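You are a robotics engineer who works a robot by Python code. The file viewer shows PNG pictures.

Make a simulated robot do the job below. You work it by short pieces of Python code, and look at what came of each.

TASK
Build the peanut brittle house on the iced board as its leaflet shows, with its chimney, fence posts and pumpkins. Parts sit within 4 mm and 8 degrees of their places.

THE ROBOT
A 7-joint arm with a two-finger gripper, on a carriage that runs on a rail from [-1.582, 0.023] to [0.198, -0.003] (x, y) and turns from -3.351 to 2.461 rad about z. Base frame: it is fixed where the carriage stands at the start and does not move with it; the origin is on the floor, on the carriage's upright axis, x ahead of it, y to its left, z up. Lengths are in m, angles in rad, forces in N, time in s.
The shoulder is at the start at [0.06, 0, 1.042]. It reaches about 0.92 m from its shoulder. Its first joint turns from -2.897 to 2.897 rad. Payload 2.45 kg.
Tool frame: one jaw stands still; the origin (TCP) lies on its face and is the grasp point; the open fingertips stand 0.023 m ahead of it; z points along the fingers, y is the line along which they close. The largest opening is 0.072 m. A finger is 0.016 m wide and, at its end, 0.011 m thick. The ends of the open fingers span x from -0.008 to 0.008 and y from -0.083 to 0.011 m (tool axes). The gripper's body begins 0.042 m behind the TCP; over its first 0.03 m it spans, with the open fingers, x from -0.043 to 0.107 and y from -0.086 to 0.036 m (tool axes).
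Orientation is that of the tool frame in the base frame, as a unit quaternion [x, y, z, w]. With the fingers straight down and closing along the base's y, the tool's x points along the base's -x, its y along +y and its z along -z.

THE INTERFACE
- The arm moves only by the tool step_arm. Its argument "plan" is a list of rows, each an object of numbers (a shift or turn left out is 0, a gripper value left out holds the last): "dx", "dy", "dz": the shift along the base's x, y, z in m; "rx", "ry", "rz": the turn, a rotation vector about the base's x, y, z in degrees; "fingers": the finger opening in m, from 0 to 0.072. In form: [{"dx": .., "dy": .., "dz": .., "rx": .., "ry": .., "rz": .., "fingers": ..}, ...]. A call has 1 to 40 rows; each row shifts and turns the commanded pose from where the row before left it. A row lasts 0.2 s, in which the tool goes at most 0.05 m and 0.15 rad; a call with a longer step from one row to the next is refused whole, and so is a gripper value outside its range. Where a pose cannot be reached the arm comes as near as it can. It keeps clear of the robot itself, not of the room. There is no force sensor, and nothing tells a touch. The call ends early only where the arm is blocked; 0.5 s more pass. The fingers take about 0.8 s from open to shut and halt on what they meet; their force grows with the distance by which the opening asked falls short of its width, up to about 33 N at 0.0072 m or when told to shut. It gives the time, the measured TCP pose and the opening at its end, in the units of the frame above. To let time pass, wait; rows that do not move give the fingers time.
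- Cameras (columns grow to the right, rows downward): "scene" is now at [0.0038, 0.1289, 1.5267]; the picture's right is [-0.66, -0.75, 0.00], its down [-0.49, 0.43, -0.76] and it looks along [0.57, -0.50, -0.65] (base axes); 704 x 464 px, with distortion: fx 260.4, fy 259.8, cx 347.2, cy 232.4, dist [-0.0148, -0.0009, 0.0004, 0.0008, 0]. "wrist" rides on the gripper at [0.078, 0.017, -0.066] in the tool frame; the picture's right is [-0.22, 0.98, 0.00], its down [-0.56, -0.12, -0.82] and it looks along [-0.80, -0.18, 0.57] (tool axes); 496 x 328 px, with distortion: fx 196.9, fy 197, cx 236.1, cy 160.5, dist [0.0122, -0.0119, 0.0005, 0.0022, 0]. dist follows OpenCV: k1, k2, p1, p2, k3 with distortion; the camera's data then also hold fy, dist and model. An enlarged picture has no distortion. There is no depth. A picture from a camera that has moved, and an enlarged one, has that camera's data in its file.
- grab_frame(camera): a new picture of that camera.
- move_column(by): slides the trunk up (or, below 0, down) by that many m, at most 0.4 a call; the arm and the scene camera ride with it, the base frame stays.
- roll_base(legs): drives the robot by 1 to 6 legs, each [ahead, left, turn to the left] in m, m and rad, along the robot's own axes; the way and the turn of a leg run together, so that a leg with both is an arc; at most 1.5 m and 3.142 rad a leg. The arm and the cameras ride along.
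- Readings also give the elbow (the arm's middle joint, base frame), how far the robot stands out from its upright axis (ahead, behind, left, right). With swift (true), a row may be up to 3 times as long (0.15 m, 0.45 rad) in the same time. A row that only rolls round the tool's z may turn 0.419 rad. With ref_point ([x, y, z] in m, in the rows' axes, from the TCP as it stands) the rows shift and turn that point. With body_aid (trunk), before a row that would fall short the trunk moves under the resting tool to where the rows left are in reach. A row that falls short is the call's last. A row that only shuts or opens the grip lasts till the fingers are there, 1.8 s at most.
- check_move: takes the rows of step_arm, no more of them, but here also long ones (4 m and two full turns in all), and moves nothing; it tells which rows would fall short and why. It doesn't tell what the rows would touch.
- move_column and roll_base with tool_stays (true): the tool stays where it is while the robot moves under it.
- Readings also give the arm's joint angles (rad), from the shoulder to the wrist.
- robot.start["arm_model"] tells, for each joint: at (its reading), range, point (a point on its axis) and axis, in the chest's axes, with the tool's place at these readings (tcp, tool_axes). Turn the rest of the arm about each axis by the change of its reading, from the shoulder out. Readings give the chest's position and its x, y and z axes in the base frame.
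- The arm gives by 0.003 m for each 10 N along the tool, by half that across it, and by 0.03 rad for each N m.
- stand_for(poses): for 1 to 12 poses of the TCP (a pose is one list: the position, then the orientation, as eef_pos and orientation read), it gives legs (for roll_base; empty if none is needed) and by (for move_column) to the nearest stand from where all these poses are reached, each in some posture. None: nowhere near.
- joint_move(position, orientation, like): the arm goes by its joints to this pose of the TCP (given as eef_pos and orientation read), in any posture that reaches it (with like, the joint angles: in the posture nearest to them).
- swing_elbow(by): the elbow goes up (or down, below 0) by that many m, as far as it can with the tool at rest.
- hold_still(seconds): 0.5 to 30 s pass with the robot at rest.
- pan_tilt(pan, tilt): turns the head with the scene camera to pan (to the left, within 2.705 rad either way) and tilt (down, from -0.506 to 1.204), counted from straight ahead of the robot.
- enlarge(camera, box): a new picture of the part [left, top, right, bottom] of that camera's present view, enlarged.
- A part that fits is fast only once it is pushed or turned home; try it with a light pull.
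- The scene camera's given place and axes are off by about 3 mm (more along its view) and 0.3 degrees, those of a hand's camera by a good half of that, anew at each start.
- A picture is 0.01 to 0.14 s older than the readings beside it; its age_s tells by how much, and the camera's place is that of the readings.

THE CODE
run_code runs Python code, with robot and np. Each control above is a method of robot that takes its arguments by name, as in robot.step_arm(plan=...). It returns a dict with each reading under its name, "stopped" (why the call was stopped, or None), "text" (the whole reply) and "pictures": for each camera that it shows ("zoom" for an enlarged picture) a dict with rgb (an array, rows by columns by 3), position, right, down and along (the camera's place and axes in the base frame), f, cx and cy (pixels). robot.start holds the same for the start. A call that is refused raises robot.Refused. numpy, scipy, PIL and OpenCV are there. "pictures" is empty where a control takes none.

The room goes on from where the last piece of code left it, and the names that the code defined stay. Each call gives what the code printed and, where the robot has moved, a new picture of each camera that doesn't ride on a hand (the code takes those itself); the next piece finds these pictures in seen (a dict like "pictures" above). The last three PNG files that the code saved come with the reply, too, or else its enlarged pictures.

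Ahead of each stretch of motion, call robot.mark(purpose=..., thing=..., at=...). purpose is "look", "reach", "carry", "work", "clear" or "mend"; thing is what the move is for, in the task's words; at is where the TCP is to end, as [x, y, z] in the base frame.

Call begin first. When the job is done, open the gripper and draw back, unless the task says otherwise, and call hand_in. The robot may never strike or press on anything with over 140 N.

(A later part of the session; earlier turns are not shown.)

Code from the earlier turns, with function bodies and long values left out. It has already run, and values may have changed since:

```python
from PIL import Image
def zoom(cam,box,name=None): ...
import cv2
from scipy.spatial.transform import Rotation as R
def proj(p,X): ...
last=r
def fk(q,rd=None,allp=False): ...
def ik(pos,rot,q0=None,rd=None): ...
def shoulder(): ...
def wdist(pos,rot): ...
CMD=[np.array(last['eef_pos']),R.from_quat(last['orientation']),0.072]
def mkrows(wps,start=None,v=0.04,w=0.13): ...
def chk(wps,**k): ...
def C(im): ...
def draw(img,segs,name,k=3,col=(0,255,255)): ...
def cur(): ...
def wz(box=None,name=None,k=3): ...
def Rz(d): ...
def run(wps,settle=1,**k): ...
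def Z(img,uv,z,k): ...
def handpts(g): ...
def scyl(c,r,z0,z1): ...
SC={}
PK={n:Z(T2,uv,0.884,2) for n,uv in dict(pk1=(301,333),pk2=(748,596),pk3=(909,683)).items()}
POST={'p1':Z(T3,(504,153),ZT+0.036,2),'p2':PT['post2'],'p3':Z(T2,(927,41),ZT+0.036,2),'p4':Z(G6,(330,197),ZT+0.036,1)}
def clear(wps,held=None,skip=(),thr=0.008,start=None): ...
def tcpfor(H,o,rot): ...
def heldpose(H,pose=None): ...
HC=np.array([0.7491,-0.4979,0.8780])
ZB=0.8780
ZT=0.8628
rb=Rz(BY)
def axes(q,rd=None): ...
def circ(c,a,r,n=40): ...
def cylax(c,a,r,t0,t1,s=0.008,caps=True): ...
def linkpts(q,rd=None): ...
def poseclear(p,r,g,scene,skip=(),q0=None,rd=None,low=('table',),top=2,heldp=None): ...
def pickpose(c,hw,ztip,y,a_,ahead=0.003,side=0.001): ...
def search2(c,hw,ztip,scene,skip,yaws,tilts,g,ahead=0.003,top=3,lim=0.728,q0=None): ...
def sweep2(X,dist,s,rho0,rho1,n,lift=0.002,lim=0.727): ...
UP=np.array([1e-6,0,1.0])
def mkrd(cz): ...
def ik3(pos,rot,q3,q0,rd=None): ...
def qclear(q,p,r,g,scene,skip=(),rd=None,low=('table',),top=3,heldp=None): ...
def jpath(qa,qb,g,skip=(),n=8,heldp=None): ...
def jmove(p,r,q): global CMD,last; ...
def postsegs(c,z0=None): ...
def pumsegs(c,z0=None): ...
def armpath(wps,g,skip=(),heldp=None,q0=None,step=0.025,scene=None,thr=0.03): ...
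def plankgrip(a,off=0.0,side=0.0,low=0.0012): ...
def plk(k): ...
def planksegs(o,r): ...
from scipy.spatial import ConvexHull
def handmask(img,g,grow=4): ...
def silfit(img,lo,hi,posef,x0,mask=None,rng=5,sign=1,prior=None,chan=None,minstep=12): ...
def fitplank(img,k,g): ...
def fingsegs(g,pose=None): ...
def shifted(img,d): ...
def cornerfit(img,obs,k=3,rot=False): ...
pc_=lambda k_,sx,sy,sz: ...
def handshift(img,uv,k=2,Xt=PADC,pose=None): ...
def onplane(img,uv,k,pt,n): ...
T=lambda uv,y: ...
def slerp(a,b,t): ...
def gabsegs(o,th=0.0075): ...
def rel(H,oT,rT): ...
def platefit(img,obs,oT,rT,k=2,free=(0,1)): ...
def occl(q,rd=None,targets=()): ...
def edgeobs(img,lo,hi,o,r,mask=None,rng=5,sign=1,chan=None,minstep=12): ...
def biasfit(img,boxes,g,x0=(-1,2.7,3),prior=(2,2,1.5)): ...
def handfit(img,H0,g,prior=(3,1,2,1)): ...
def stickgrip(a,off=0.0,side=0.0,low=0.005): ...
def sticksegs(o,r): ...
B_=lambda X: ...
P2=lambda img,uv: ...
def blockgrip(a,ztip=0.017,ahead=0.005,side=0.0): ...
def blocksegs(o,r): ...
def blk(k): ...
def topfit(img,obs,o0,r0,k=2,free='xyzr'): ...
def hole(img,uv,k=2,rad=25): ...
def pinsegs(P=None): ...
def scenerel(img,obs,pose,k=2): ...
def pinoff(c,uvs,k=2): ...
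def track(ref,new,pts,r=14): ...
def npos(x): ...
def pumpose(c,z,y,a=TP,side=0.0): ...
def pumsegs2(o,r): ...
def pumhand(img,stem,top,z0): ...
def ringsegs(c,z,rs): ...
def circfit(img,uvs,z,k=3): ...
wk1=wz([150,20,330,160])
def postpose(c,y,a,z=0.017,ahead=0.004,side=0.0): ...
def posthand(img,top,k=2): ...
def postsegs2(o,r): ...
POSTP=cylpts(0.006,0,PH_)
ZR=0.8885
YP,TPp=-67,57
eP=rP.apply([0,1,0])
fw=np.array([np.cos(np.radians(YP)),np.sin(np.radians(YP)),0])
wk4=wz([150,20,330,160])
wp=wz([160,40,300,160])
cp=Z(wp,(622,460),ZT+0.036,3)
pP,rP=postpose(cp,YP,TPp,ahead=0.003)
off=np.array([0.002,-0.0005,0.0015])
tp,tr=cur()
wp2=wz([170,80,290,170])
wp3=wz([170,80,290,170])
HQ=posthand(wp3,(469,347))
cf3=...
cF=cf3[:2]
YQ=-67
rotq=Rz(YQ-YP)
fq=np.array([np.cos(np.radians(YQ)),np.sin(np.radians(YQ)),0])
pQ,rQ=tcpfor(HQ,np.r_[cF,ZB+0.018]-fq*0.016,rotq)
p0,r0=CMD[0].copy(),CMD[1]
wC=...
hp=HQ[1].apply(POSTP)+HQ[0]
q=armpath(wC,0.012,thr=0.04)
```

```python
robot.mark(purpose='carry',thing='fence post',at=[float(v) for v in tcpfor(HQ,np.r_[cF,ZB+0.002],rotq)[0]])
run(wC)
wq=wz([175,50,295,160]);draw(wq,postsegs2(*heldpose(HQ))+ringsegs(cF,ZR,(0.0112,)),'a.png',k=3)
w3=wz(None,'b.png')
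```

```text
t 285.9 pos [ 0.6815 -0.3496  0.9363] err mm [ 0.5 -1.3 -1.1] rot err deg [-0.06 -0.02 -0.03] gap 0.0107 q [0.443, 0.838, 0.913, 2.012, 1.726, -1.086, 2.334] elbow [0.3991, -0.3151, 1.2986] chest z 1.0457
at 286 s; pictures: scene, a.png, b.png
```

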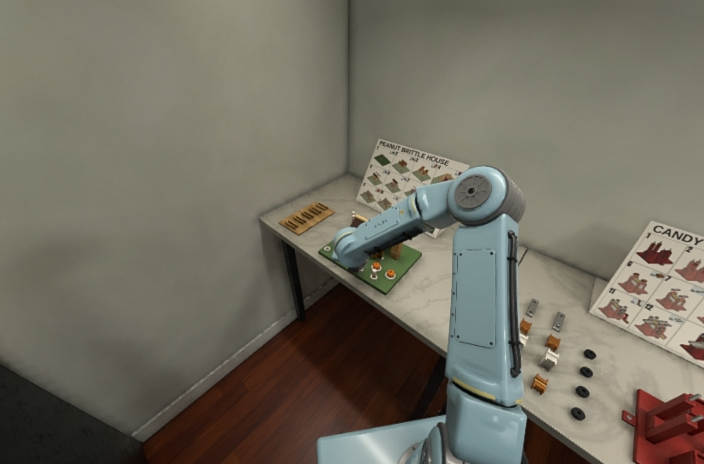

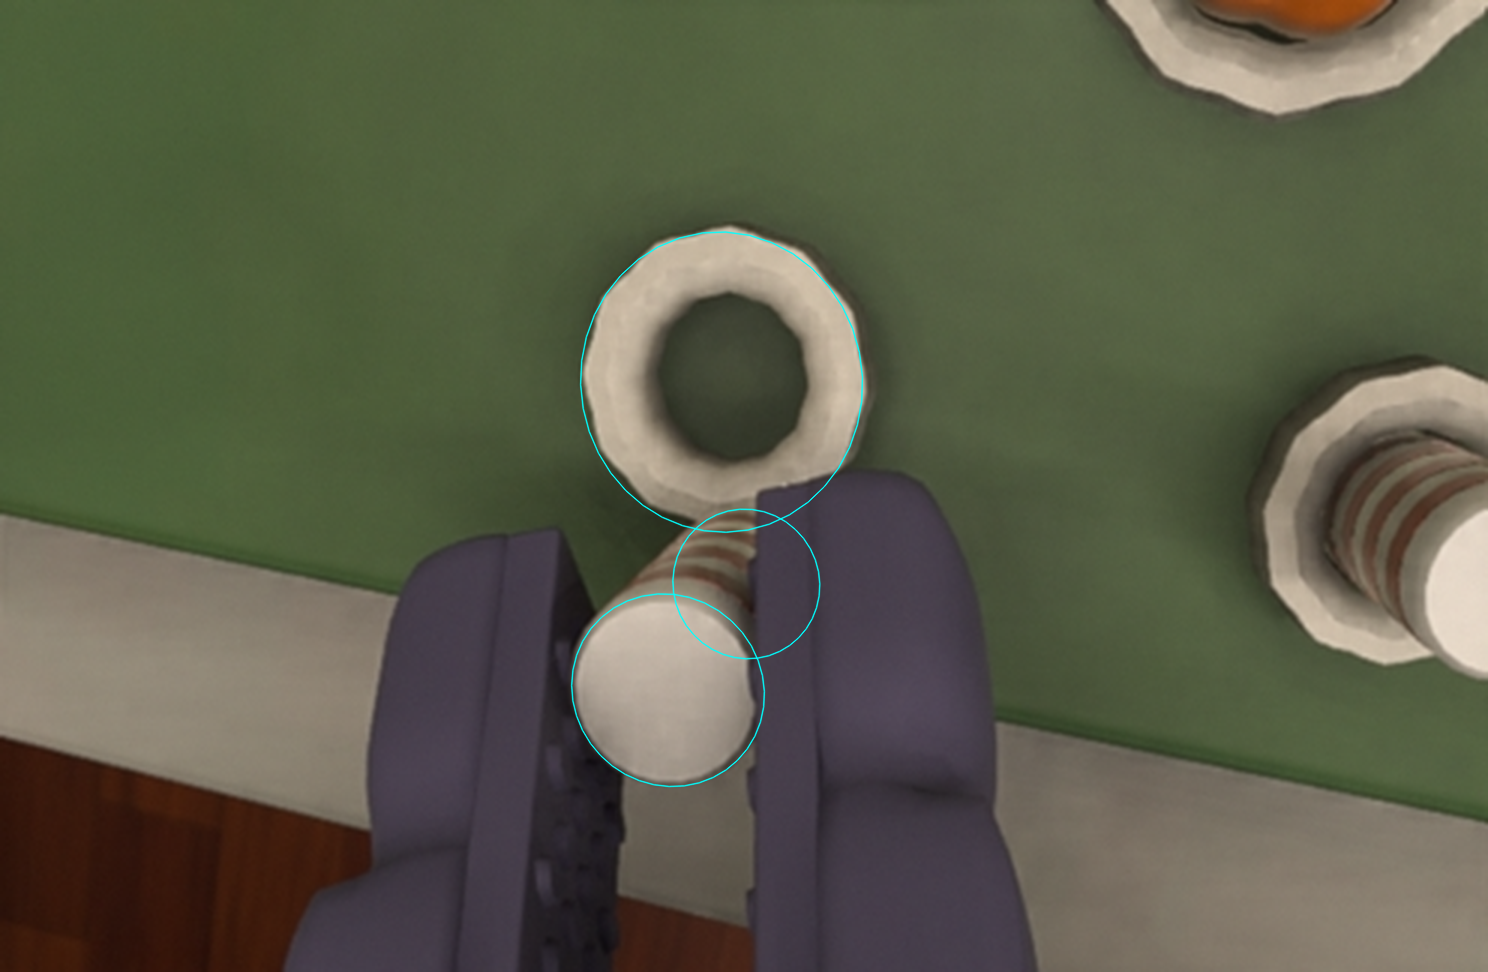

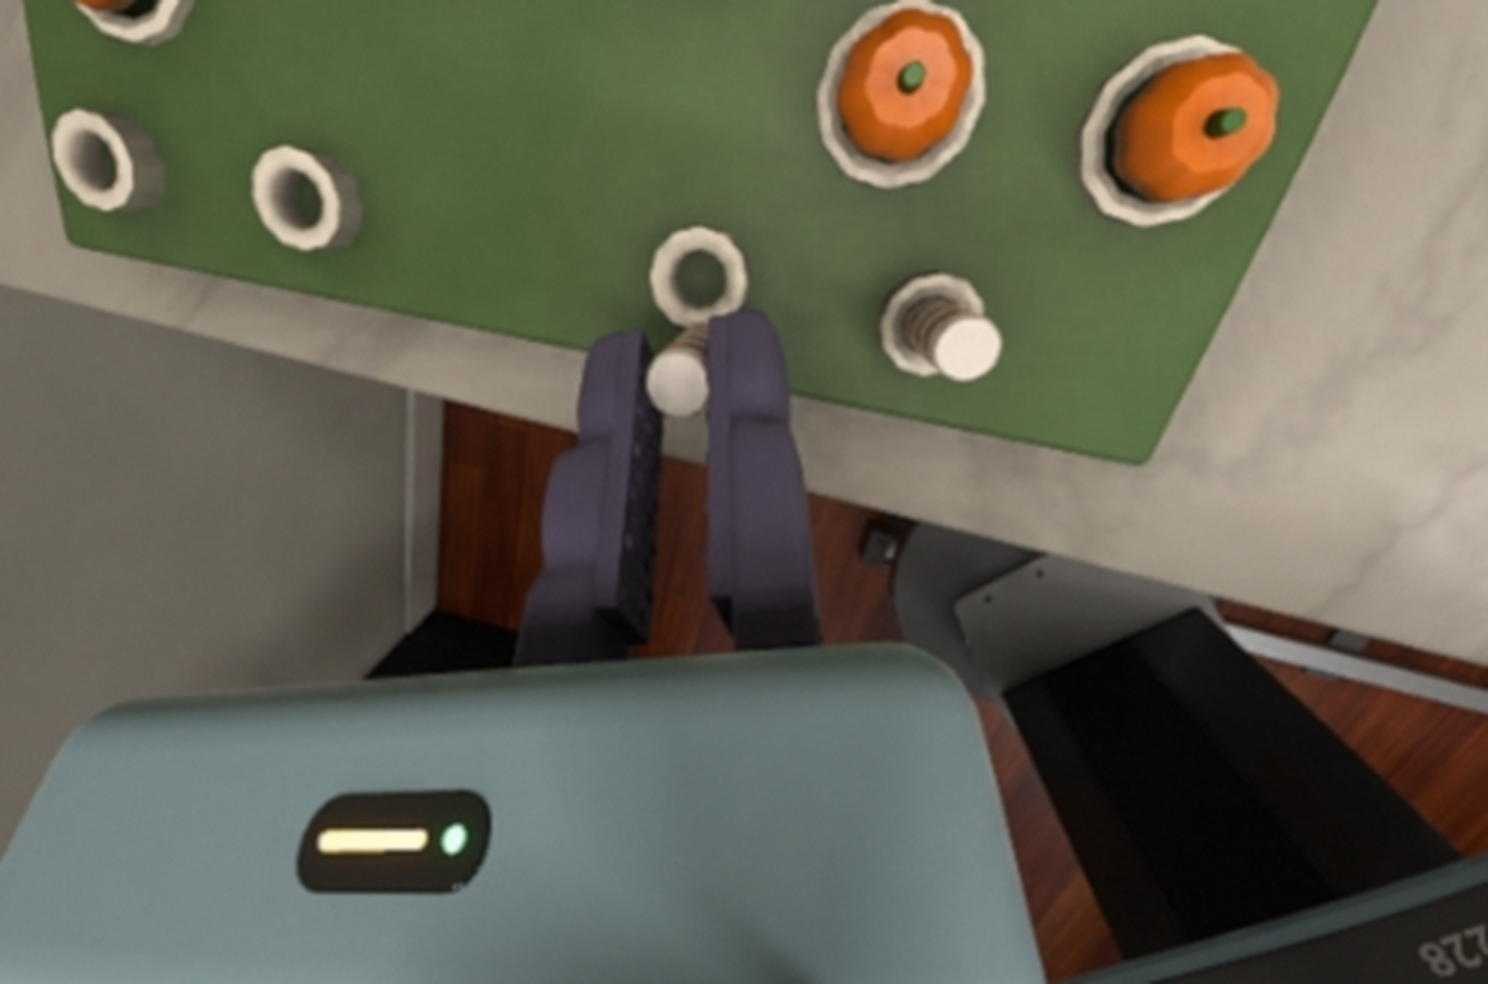

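```python
cf=circfit(wq,[(730,226),(800,252),(851,310),(865,388),(657,244),(603,298),(583,372),(600,452),(645,507)],ZR)
cF3=cf[:2].copy();wl=wz([130,0,360,152])
LMp=[Z(w3,(965,347),ZB+0.038,3),Z(w3,(911,75),ZB+0.024,3),Z(w3,(890,185),ZB+0.006,3)]
p1,r1=tcpfor(HQ,np.r_[cF3,ZR+0.002],rotq)
run([(p1+[0.0003,0.0006,0],r1,None,0.012)])
wn=wz([130,0,360,152]);d_=track(wl,wn,LMp,r=22);rel(HQ,np.r_[cF3,ZR],R.identity())
wq2=wz([185,80,285,160]);draw(wq2,postsegs2(*heldpose(HQ))+ringsegs(cF3,ZR,(cf[2],)),'a.png',k=2)
```

```text
circle [ 0.6952 -0.3695  0.0113] res mm [ 0.11 -0.01  0.06 -0.14  0.01 -0.04 -0.13 -0.02  0.15]
t 286.6 pos [ 0.6861 -0.3638  0.9316] err mm [-1.3 -1.2 -0.4] rot err deg [-0.04  0.13 -0.05] gap 0.0107 q [0.449, 0.862, 0.899, 1.974, 1.717, -1.075, 2.295] elbow [0.4032, -0.3236, 1.2888] chest z 1.0457
    [-0.12  0.19] 0.96
    [-0.04 -0.12] 0.98
off (len,up,normal) mm [-1.1 -0.7  1.6] deg [-0.04  0.13 -0.05]
at 287 s; pictures: scene, a.png
```

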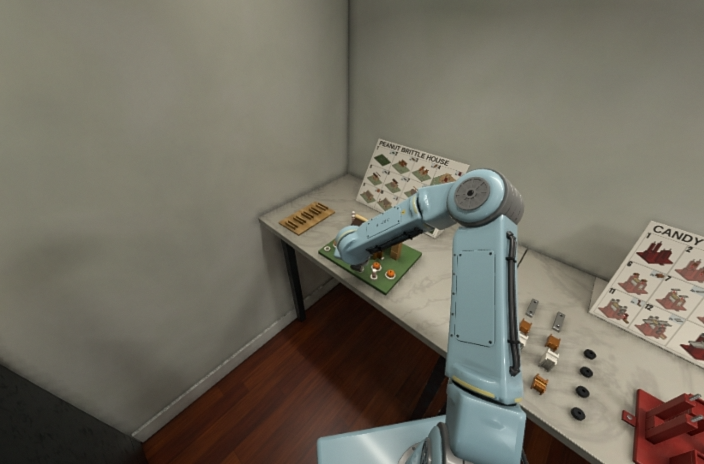

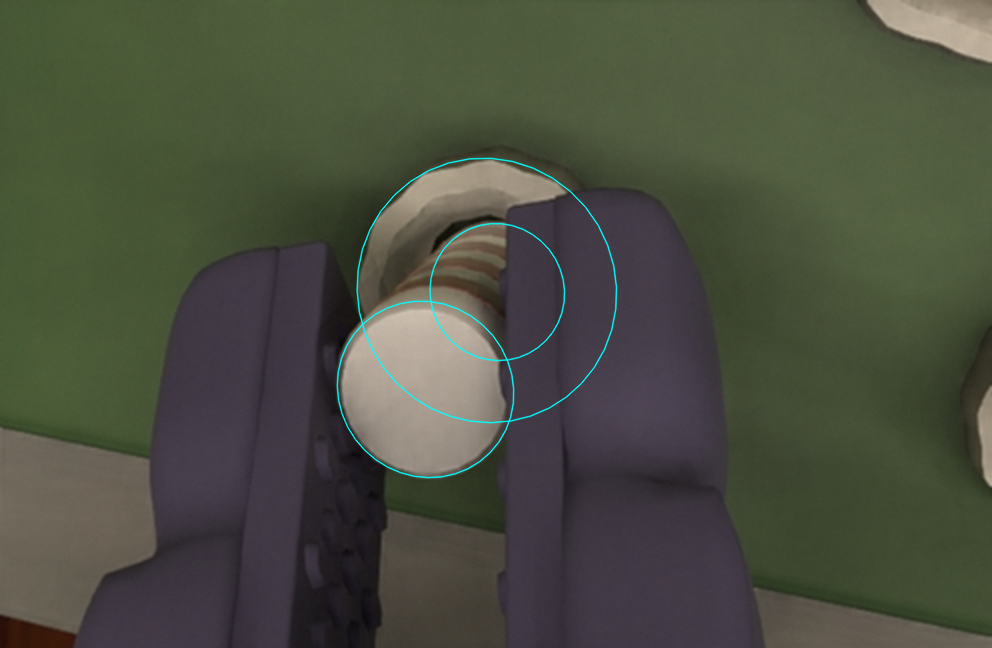

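```python
c0=CMD[0].copy()
run([(c0+[0.0006,0.0003,-0.002],CMD[1]),(c0+[0.0006,0.0003,-0.0095],CMD[1],None,0.004)])
rel(HQ,np.r_[cF3,ZB],R.identity())
wq3=wz([185,80,285,160]);draw(wq3,postsegs2(*heldpose(HQ))+ringsegs(cF3,ZR,(cf[2],)),'a.png',k=2)
SC['P3']=scyl(np.r_[cF3,0],0.006,ZB,ZB+0.039)
qs=np.array([0.0,1.35,0.8,0.6,2.2,-0.9,1.6])
print('p2');_=search2(POST['p2'],0.0063,ZT+0.019,SC,('p2',),range(-90,-50,3),range(20,60,2),0.024,ahead=0.004,top=10,lim=0.727,q0=qs)
SC2={k:v for k,v in SC.items() if k!='p2'}
print('p4');_=search2(POST['p4'],0.0063,ZT+0.021,SC2,('p4',),range(-84,-40,3),range(14,60,2),0.024,ahead=0.003,top=10,lim=0.727,q0=qs)
```

```text
t 287.5 pos [ 0.6864 -0.3629  0.9218] err mm [-1.5 -0.6 -0.7] rot err deg [-0.17 -0.14  0.02] gap 0.0107 q [0.438, 0.876, 0.885, 1.977, 1.688, -1.072, 2.323] elbow [0.4057, -0.3232, 1.2863] chest z 1.0458
off (len,up,normal) mm [-0.5  0.2  2.4] deg [-0.17 -0.14  0.02]
p2
    (0.0074, -75, 34, 0.723, [(0.0074, 'fix', 'board'), (0.0091, 'ring', 'fu')], [-0.03, 1.41, 0.46, 0.56, 1.85, -0.98, 1.76], np.float64(0.0))
    (0.0074, -75, 36, 0.726, [(0.0074, 'fix', 'board'), (0.0094, 'mov', 'p4')], [-0.03, 1.42, 0.49, 0.51, 1.9, -1.0, 1.69], np.float64(0.0))
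    (0.0073, -78, 32, 0.727, [(0.0073, 'fix', 'board'), (0.0084, 'box', 'board')], [-0.06, 1.44, 0.44, 0.5, 1.85, -1.03, 1.81], np.float64(0.0))
    (0.006, -72, 40, 0.727, [(0.006, 'ring', 'ridge'), (0.0068, 'ring', 'fu')], [-0.01, 1.42, 0.56, 0.5, 1.96, -0.98, 1.55], np.float64(0.0))
    (0.0058, -78, 30, 0.725, [(0.0058, 'box', 'board'), (0.0073, 'fix', 'board')], [-0.07, 1.43, 0.41, 0.53, 1.81, -1.02, 1.87], np.float64(0.0))
    (0.0057, -72, 38, 0.723, [(0.0057, 'ring', 'fu'), (0.0066, 'ring', 'ridge')], [-0.01, 1.4, 0.52, 0.55, 1.91, -0.95, 1.62], np.float64(0.0))
    (0.0012, -69, 40, 0.722, [(0.0012, 'ring', 'ridge'), (0.0022, 'link', 'ridge')], [0.02, 1.39, 0.56, 0.57, 1.93, -0.92, 1.53], np.float64(0.0))
    (0.0008, -69, 42, 0.726, [(0.0008, 'ring', 'ridge'), (0.0024, 'link', 'ridge')], [0.02, 1.41, 0.6, 0.51, 1.98, -0.96, 1.46], np.float64(0.0))
    (-0.0016, -66, 44, 0.726, [(-0.0016, 'ring', 'ridge'), (-0.0007, 'link', 'ridge')], [0.04, 1.41, 0.64, 0.51, 2.01, -0.94, 1.36], np.float64(0.0))
    (-0.002, -81, 24, 0.727, [(-0.002, 'box', 'board'), (0.0072, 'fix', 'board')], [-0.1, 1.47, 0.35, 0.49, 1.75, -1.08, 2.01], np.float64(0.0))
p4
    (0.0015, -66, 30, 0.727, [(0.0015, 'link', 'fu'), (0.0039, 'link', 'ridge')], [-0.02, 1.44, 0.45, 0.5, 1.75, -0.77, 1.62], np.float64(0.0))
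    (0.0006, -66, 28, 0.724, [(0.0006, 'link', 'fu'), (0.0021, 'disc', 'fl')], [-0.02, 1.43, 0.41, 0.54, 1.68, -0.75, 1.72], np.float64(0.0))
    (-0.001, -69, 24, 0.725, [(-0.001, 'disc', 'fl'), (-0.0, 'box', 'board')], [-0.05, 1.45, 0.36, 0.52, 1.62, -0.8, 1.86], np.float64(0.0))
    (-0.0022, -69, 22, 0.724, [(-0.0022, 'disc', 'fl'), (-0.0011, 'box', 'board')], [-0.05, 1.45, 0.34, 0.55, 1.55, -0.81, 1.94], np.float64(0.0))
    (-0.0026, -54, 38, 0.726, [(-0.0026, 'link', 'fu'), (-0.0026, 'link', 'ridge')], [0.08, 1.43, 0.66, 0.5, 1.92, -0.68, 1.12], np.float64(0.0))
    (-0.0027, -63, 32, 0.725, [(-0.0027, 'link', 'ridge'), (-0.0024, 'link', 'fu')], [0.01, 1.43, 0.48, 0.52, 1.77, -0.73, 1.53], np.float64(0.0))
    (-0.003, -63, 30, 0.722, [(-0.003, 'link', 'fu'), (-0.0018, 'link', 'ridge')], [0.01, 1.41, 0.44, 0.57, 1.69, -0.7, 1.63], np.float64(0.0))
    (-0.003, -57, 34, 0.722, [(-0.003, 'disc', 'ridge'), (-0.0025, 'ring', 'ru')], [0.06, 1.4, 0.54, 0.58, 1.77, -0.64, 1.38], np.float64(0.0))
    (-0.0031, -57, 36, 0.725, [(-0.0031, 'link', 'ridge'), (-0.0028, 'disc', 'ridge')], [0.06, 1.42, 0.59, 0.53, 1.85, -0.68, 1.27], np.float64(0.0))
    (-0.0032, -54, 36, 0.723, [(-0.0032, 'link', 'ridge'), (-0.0029, 'ring', 'ru')], [0.08, 1.41, 0.6, 0.57, 1.84, -0.63, 1.23], np.float64(0.0))
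at 288 s; pictures: scene, a.png
```

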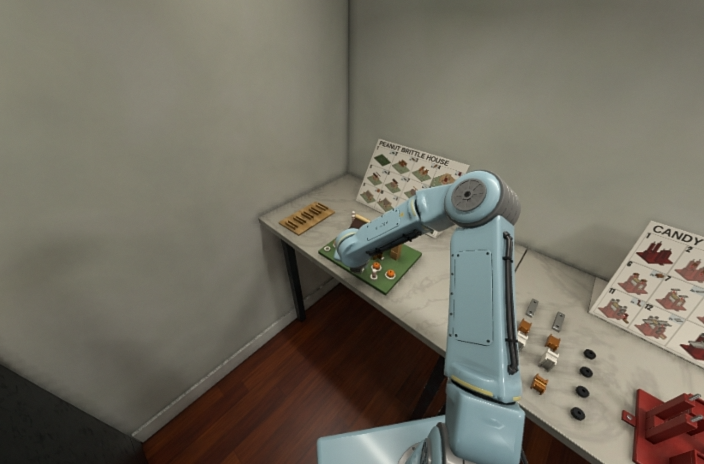

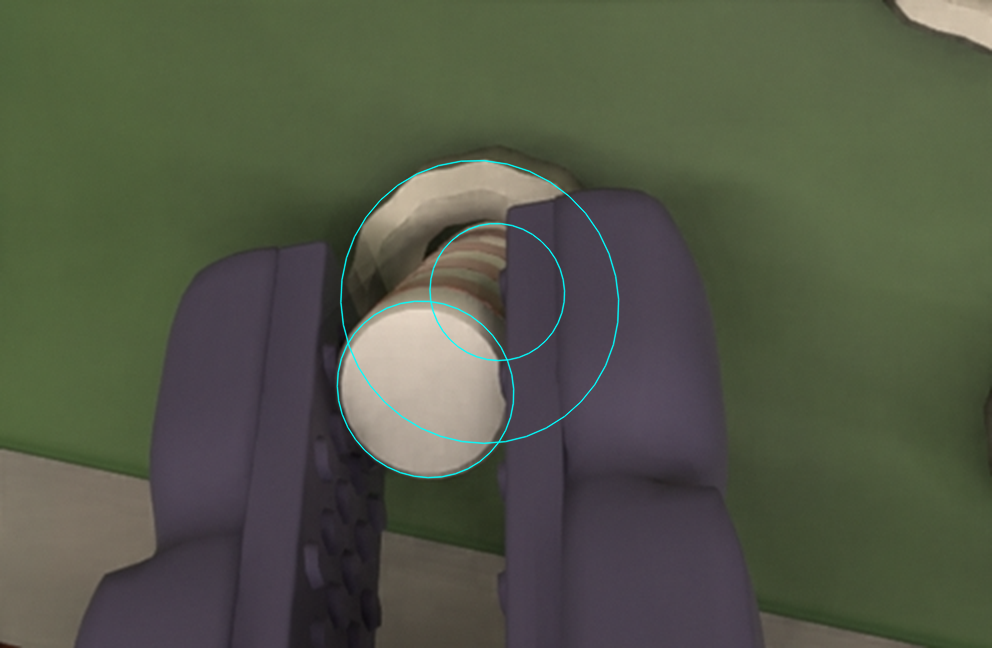

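```python
def extent(f,axis,c0):
    t=np.arange(-0.1,0.1,0.0002);X=c0+np.outer(t,axis);d=f(X);return np.round(t[d<0][[0,-1]]*1000,1) if (d<0).any() else None
ex=rb.apply([1,0,0])
for k,(y,z_) in dict(fl=(0.046,0.9405),fu=(0.018,0.9615),ru=(-0.018,0.9615),rl=(-0.046,0.9405),ridge=(0,0.979)).items():
    print(k,extent(SC[k],ex,np.r_[(HC+rb.apply([0,y,0]))[:2],z_]))
c=np.r_[HC[:2],0.97];print('ridge z',extent(SC['ridge'],UP,c));
for y in (0.006,0.02,0.033): print('fu z at',y,extent(SC['fu'],UP,np.r_[(HC+rb.apply([0,y,0]))[:2],0.95]))
print('board x',extent(SC['board'],ex,np.r_[HC[:2],0.87]+ex*0.1),HC)
print('fl far corner',B_(Z(wk1,(768,347),0.934,3)),'ring',B_(np.r_[0.8424,-0.4102,0]),B_(PK['pk1']))
print(shoulder(),last['robot x, y, heading'],last['chest position'])
zz=zoom('scene',[335,232,375,275]);draw(zz,[],'b.png',k=2)
```

```text
fl [-74.2  74.6]
fu [-74.2  74.6]
ru [-74.2  74.6]
rl [-74.2  74.6]
ridge [-74.2  74.6]
ridge z [-1.2 11.8]
fu z at 0.006 [12.4 19.6]
fu z at 0.02 [ 2.4 11. ]
fu z at 0.033 [-3.2  1.8]
board x [-100.    28.4] [ 0.7491 -0.4979  0.878 ]
fl far corner [74.5 65.1 56. ] ring [  95.8   85.  -878. ] [93.4 85.9  6. ]
[ 0.2387 -0.0414  1.0458] [0.1931, -0.0009, -0.692] [0.1925, -0.0031, 1.0458]
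at 288 s; pictures: b.png
```

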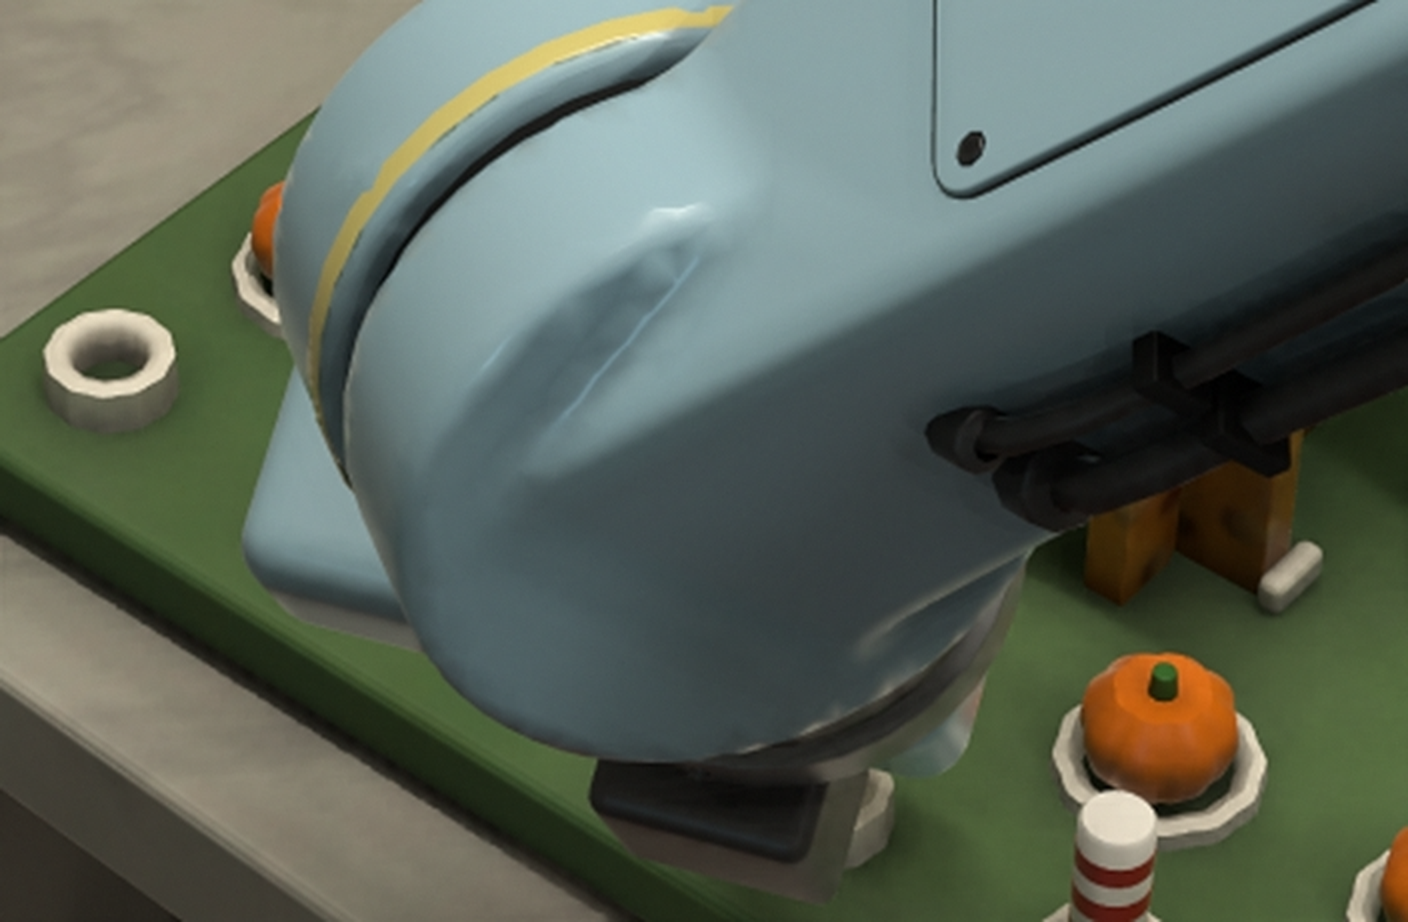

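```python
def lifted(f,dz): return lambda X:f(X-np.array([0,0,dz]))
SCF={k:(lifted(v,0.003) if k in('fl','fu','ru','rl','ridge','board','gf','wr','wf','pk1','f1','f2') else v) for k,v in SC.items() if k in('fl','fu','ru','rl','ridge','board','gf','wr','wf','U1','p2','p4','rack','table','leaflet','roomwall','f1','f2')}
from scipy.optimize import brentq
def best(c,scene,skip,z,ah,lim,yaws,q0=qs,g=0.022,show=3):
    out=[]
    for y in yaws:
        f=lambda a:wdist(*pickpose(c,0.0058,ZT+z,y,a,ah,0.0))-lim
        if f(14)>0: continue
        a=brentq(f,14,70);p,r=pickpose(c,0.0058,ZT+z,y,a,ah,0.0);q,e=ik(p,r,q0);cl=qclear(q,p,r,g,scene,skip,top=3)
        out.append((cl[0][0],y,round(a,1),cl,np.round(q,2).tolist()))
    out.sort(key=lambda t:-t[0])
    for o in out[:show]: print('   ',o)
    return out
for z,ah,lim in ((0.021,0.003,0.7285),(0.026,0.001,0.7285),(0.026,0.001,0.7325),(0.026,0.001,0.7365)):
    print('p4',z,ah,lim);best(POST['p4'],SCF,('p2','p4'),z,ah,lim,np.arange(-80,-60,1.0),show=2)
for z,ah,lim in ((0.021,0.003,0.728),(0.025,0.001,0.728)):
    print('p2',z,ah,lim);best(POST['p2'],SCF,('p2',),z,ah,lim,np.arange(-86,-66,1.0),show=2)
```

```text
p4 0.021 0.003 0.7285
    (0.0041, np.float64(-67.0), 29.5, [(0.0041, 'box', 'board'), (0.0047, 'link', 'fu'), (0.006, 'disc', 'fl')], [-0.03, 1.46, 0.44, 0.46, 1.76, -0.79, 1.62])
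    (0.0032, np.float64(-66.0), 30.7, [(0.0032, 'link', 'fu'), (0.0053, 'link', 'ridge'), (0.0058, 'box', 'board')], [-0.02, 1.46, 0.46, 0.46, 1.78, -0.78, 1.57])
p4 0.026 0.001 0.7285
    (0.0077, np.float64(-68.0), 29.8, [(0.0077, 'link', 'fu'), (0.0095, 'box', 'board'), (0.0097, 'link', 'ridge')], [-0.03, 1.45, 0.45, 0.46, 1.78, -0.82, 1.63])
    (0.0076, np.float64(-69.0), 28.3, [(0.0076, 'box', 'board'), (0.0085, 'link', 'fu'), (0.0106, 'disc', 'fl')], [-0.04, 1.46, 0.42, 0.46, 1.75, -0.83, 1.68])
p4 0.026 0.001 0.7325
    (0.0118, np.float64(-69.0), 31.6, [(0.0118, 'box', 'board'), (0.0119, 'link', 'fu'), (0.0123, 'link', 'ridge')], [-0.05, 1.5, 0.5, 0.34, 1.86, -0.86, 1.51])
    (0.0101, np.float64(-70.0), 30.2, [(0.0101, 'box', 'board'), (0.0128, 'link', 'fu'), (0.0141, 'ring', 'fu')], [-0.06, 1.5, 0.47, 0.34, 1.84, -0.87, 1.56])
p4 0.026 0.001 0.7365
    (0.0127, np.float64(-70.0), 33.2, [(0.0127, 'link', 'fu'), (0.0129, 'link', 'ridge'), (0.014, 'box', 'board')], [-0.07, 1.54, 0.55, 0.21, 1.93, -0.9, 1.4])
    (0.0125, np.float64(-71.0), 31.9, [(0.0125, 'box', 'board'), (0.0141, 'link', 'fu'), (0.0147, 'link', 'ridge')], [-0.08, 1.55, 0.55, 0.21, 1.89, -0.91, 1.45])
p2 0.021 0.003 0.728
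    (0.008, np.float64(-78.0), 32.9, [(0.008, 'fix', 'board'), (0.0086, 'box', 'board'), (0.0097, 'mov', 'p4')], [-0.07, 1.44, 0.46, 0.47, 1.88, -1.04, 1.77])
    (0.008, np.float64(-77.0), 34.6, [(0.008, 'fix', 'board'), (0.0098, 'mov', 'p4'), (0.0108, 'box', 'board')], [-0.06, 1.44, 0.48, 0.47, 1.9, -1.03, 1.72])
p2 0.025 0.001 0.728
    (0.01, np.float64(-79.0), 32.4, [(0.01, 'fix', 'board'), (0.0116, 'mov', 'p4'), (0.0119, 'box', 'board')], [-0.07, 1.44, 0.46, 0.47, 1.88, -1.07, 1.8])
    (0.01, np.float64(-78.0), 34.2, [(0.01, 'fix', 'board'), (0.0117, 'mov', 'p4'), (0.0143, 'box', 'board')], [-0.06, 1.44, 0.48, 0.47, 1.9, -1.06, 1.75])
at 288 s; pictures: none, as the robot has not moved
```

```python
SCL=dict(SC);SCL.update(SCF)
p0,r0=CMD[0]+[0,0,0.0],CMD[1];ey=r0.apply([0,1,0]);ez=r0.apply([0,0,1])
YP=-77;TPp=brentq(lambda a:wdist(*pickpose(POST['p2'],0.0058,ZT+0.022,YP,a,0.004,0.0))-0.7265,14,70);print(TPp)
pP,rP=pickpose(POST['p2'],0.0058,ZT+0.022,YP,TPp,0.004,0.0);eP=rP.apply([0,1,0]);fw=np.array([np.cos(np.radians(YP)),np.sin(np.radians(YP)),0])
wA=[(p0,r0,0.024),(p0,r0),(p0+ey*0.003+[0,0,0.002],r0),(p0+ey*0.005-ez*0.016+[0,0,0.022],r0,None,0.02)]
pH=pP+[0,0,0.024]-fw*0.02+eP*0.004
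wB=[(np.array([0.78,-0.365,0.995]),slerp(r0,rP,0.4),0.022,0.048),(np.array([0.875,-0.45,0.985]),slerp(r0,rP,0.9),None,0.048),(pH+[0.002,0.022,0.022],rP),(pH,rP,None,0.02)]
def fullpath(wps,g,q0=None,skip=(),heldp=None,thr=0.025,start=None,scene=None):
    q=np.array(last['joint angles'] if q0 is None else q0,float);bst={}
    rows,poses=mkrows([(w_[0],w_[1],w_[2] if len(w_)>2 else None) for w_ in wps],start=start,v=0.012,w=0.08)
    for i,(p,r,gg) in enumerate(poses):
        q,e=ik(p,r,q)
        for d,a_,b_ in qclear(q,p,r,max(g,gg),scene or SCL,skip,top=6,heldp=heldp):
            if d<thr and d<bst.get((a_,b_),(9,))[0]: bst[(a_,b_)]=(d,'%d/%d'%(i+1,len(poses)))
    print(sorted(bst.items(),key=lambda kv:kv[1][0]),np.round(q,2),np.round(axes(q)[0][3],3));return q
q=fullpath(wA+wB+[(pP+eP*0.003-fw*0.005+[0,0,0.006],rP),(pP,rP)],0.022);chk(wA+wB+[(pP,rP)])
for lim in (0.729,0.731,0.733,0.736):
    a=brentq(lambda a:wdist(*pickpose(POST['p4'],0.0058,ZT+0.026,-68,a,0.003,0.0))-lim,14,70);p,r=pickpose(POST['p4'],0.0058,ZT+0.026,-68,a,0.003,0.0)
    print(lim,round(a,1));chk(wB+[(p+[0,0.01,0.03],r),(p,r)]);print('   ',robot.stand_for(poses=[[float(v) for v in np.r_[p,r.as_quat()]]])['text'])
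```

```text
32.85900589150804
[(('fix', 'P3'), (-0.0021, '1/39')), (('fix', 'p2'), (-0.0005, '39/39')), (('mov', 'p2'), (0.0069, '38/39')), (('fix', 'board'), (0.0086, '39/39')), (('mov', 'p4'), (0.009, '39/39')), (('fix', 'f3'), (0.0095, '1/39')), (('box', 'board'), (0.0095, '39/39')), (('mov', 'P3'), (0.0105, '4/39')), (('ring', 'fu'), (0.0114, '37/39')), (('link', 'fu'), (0.0124, '38/39')), (('mov', 'f3'), (0.0125, '1/39')), (('ring', 'ridge'), (0.0136, '37/39')), (('ring', 'fl'), (0.0154, '37/39')), (('ring', 'ru'), (0.0165, '37/39')), (('body', 'fu'), (0.0166, '36/39')), (('mov', 'board'), (0.0172, '1/39')), (('body', 'fl'), (0.0181, '36/39')), (('body', 'ridge'), (0.0229, '35/39'))] [-0.    1.47  0.74  0.5   1.62 -1.11  1.79] [ 0.569 -0.28   1.06 ]
17 rows; max wrist dist 0.7265 every row is in reach
0.729 28.8
14 rows; max wrist dist 0.7290 every row is in reach
    legs: None
by: None
0.731 30.5
14 rows; max wrist dist 0.7310 every row is in reach
    legs: None
by: None
0.733 32.0
14 rows; max wrist dist 0.7330 every row is in reach
    legs: None
by: None
0.736 34.0
14 rows; max wrist dist 0.7360 would fall short: row 14 (row 14: the arm is stretched; short by 0.007 m and 0.0 rad; another posture of the arm reaches the last pose; with body_aid the robot looks for a place from which the rows are in reach)
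    legs: None
by: None
at 288 s; pictures: scene
```

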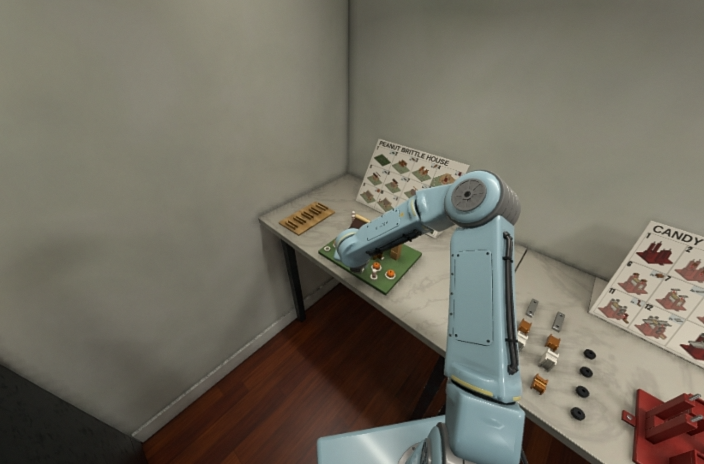

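```python
robot.mark(purpose='clear',thing='fence post',at=[float(v) for v in wA[-1][0]])
run(wA,settle=0)
wk5=wz([150,20,330,160]);draw(wk5,postsegs(cF3,ZB+0.002)[1:]+ringsegs(cF3,ZR,(0.0112,)),'a.png',k=2)
robot.mark(purpose='reach',thing='fence post',at=[float(v) for v in pP])
pH=pP+[0.001,0,0.026]-fw*0.016+eP*0.003
wB=[(np.array([0.78,-0.365,0.995]),slerp(r0,rP,0.4),0.022,0.048),(np.array([0.88,-0.45,0.985]),slerp(r0,rP,0.9),None,0.048),(pH+[0.004,0.022,0.022],rP),(pH,rP,None,0.02)]
run(wB)
wp=wz([150,30,310,170]);draw(wp,postsegs(POST['p2'])+postsegs(POST['p4']),'b.png',k=3)
def linkdraw(z,name,k=2):
    q=np.array(last['joint angles']);tp,tr=cur();P_,Rr=fk(q);lp=linkpts(q);X=np.vstack([lp['disc'],lp['link']])+(tp-P_);X=np.vstack([X,tr.apply(handpts(0.02)['ring'])+tp])
    im=np.array(Image.fromarray(z['rgb']).resize((z['rgb'].shape[1]*k,z['rgb'].shape[0]*k),Image.LANCZOS))
    for XX in (lp['disc']+(tp-P_),lp['link']+(tp-P_),tr.apply(handpts(0.02)['ring'])+tp):
        uv=(proj(C(z),XX)+0.5)*k-0.5;cv2.polylines(im,[np.round(uv[ConvexHull(uv).vertices]).astype(np.int32)],True,(255,0,255),1,cv2.LINE_AA)
    Image.fromarray(im).save(name)
z3=zoom('scene',[318,190,388,255]);linkdraw(z3,'c.png')
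```

```text
t 289.2 pos [ 0.6801 -0.3566  0.9547] err mm [ 0.1 -0.3 -3.2] rot err deg [-0.08 -0.16  0.07] gap 0.0237 q [0.475, 0.812, 0.937, 2.0, 1.763, -1.077, 2.274] elbow [0.3878, -0.3155, 1.3124] chest z 1.0473
t 292.0 pos [ 0.8903 -0.5485  0.928 ] err mm [ 0.3 -1.3 -2. ] rot err deg [ 0.14 -0.13 -0.1 ] gap 0.0214 q [0.031, 1.361, 0.709, 0.689, 1.642, -1.157, 1.906] elbow [0.5593, -0.29, 1.1011] chest z 1.0468
at 292 s; pictures: scene, a.png, b.png, c.png
```

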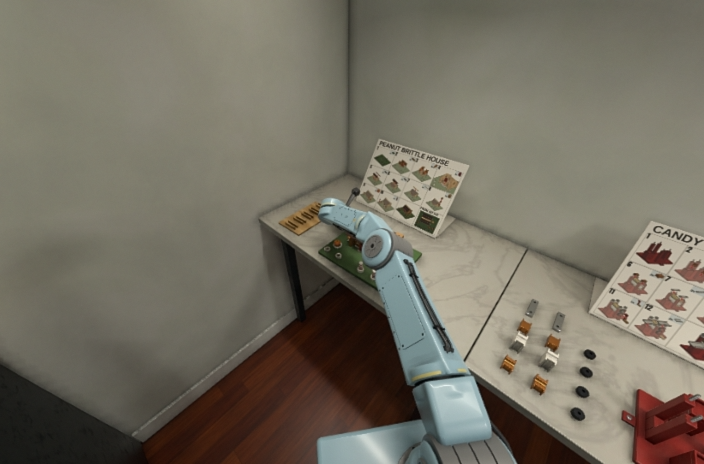

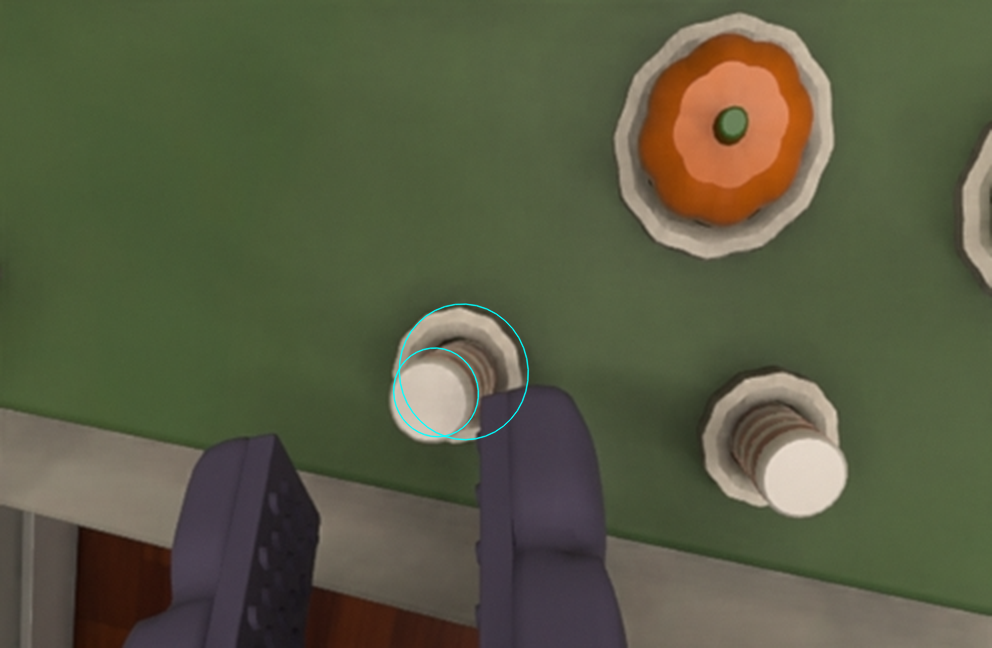

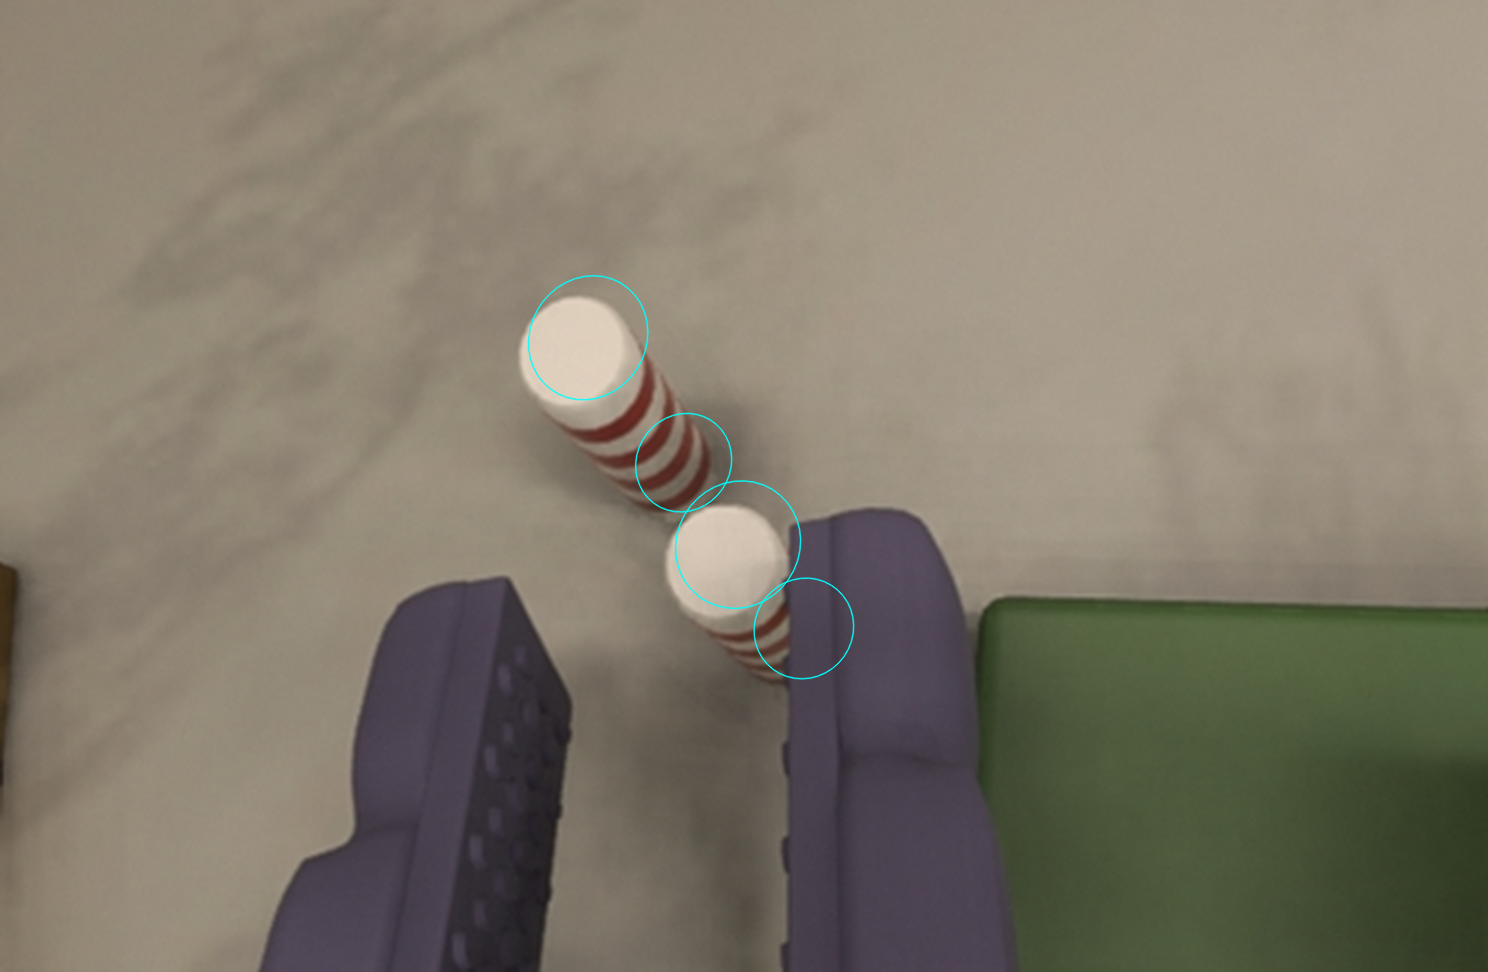

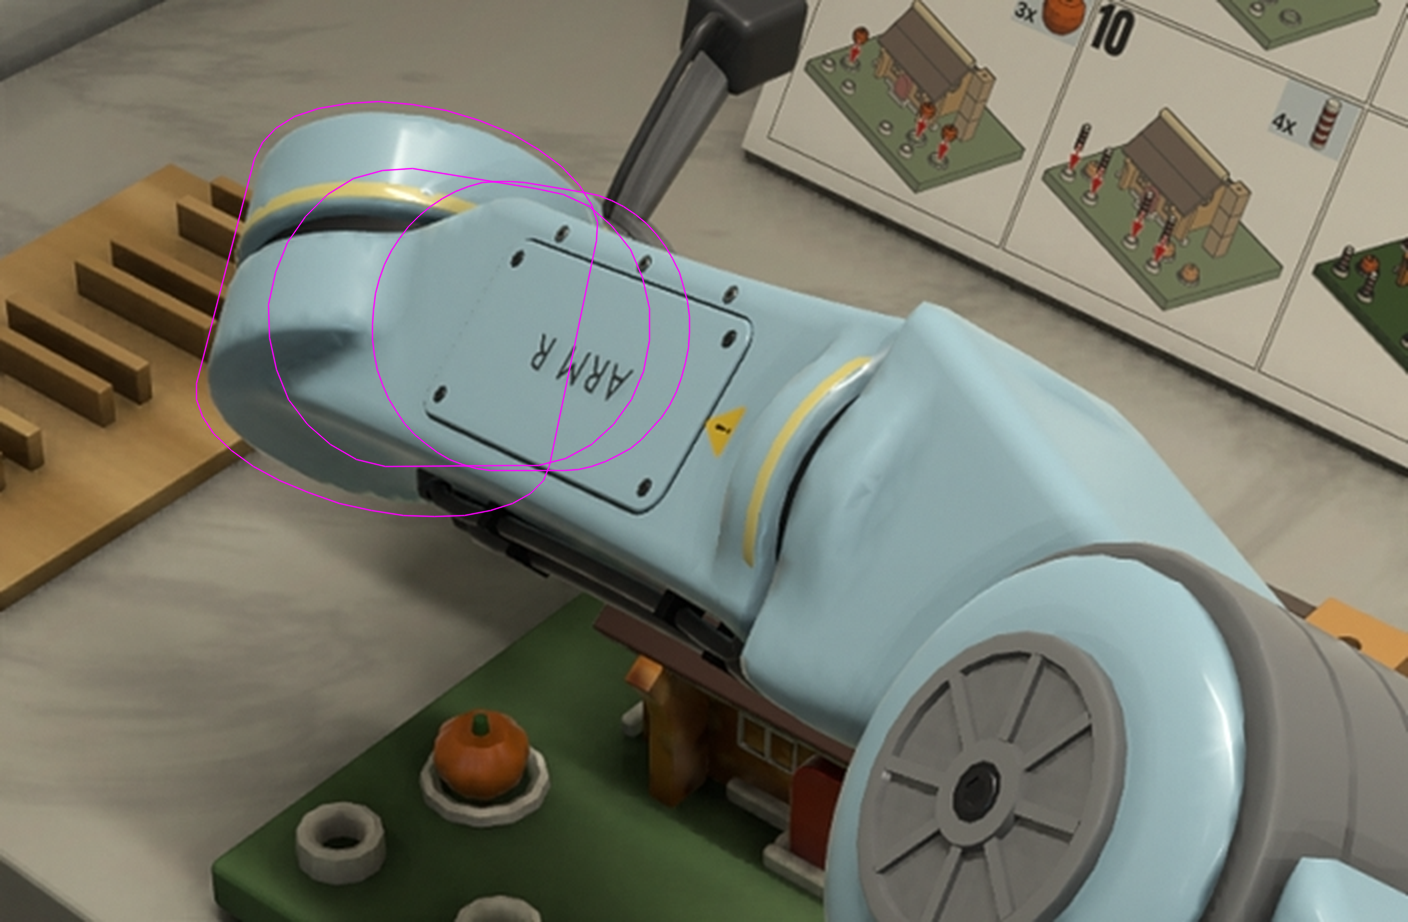

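```python
cp=Z(wp,(724,557),ZT+0.036,3);cp4=Z(wp,(574,349),ZT+0.036,3);print(cp,cp4)
bc=Z(wp,(984,599),ZB+0.001,3);print('board corner',B_(bc))
pP,rP=pickpose(cp,0.0058,ZT+0.022,YP,TPp,0.004,0.0);print(wdist(pP,rP));off=np.array([0.0,0.0005,0.0015])
run([(pP+off+eP*0.003-fw*0.004+[0,0,0.007],rP,None,0.011),(pP+off+eP*0.0008,rP)])
tp,tr=cur();print('lowest corner above table',(tp+tr.apply([-0.008,0,0.023]))[2]-ZT,'top in hand',np.round(tr.inv().apply(cp-tp)*1000,1),np.round(rP.inv().apply(cp-pP)*1000,1))
wp2=wz([160,50,300,170]);draw(wp2,postsegs(cp)+postsegs(cp4),'a.png',k=3)
z3=zoom('scene',[318,190,388,255]);linkdraw(z3,'c.png')
```

```text
[ 0.9058 -0.5744  0.8988] [ 0.9233 -0.5943  0.8988]
board corner [130.4 -82.4   1. ]
0.725632415980325
t 293.0 pos [ 0.8964 -0.5619  0.9047] err mm [ 0.5 -1.5 -0.8] rot err deg [ 0.09 -0.13 -0.14] gap 0.0214 q [-0.009, 1.461, 0.721, 0.499, 1.648, -1.11, 1.792] elbow [0.5708, -0.2799, 1.0638] chest z 1.0468
lowest corner above table 0.02265711803746917 top in hand [ 2.8 -6.4 15.2] [ 3.9 -5.8 15.7]
at 293 s; pictures: scene, a.png, c.png
```

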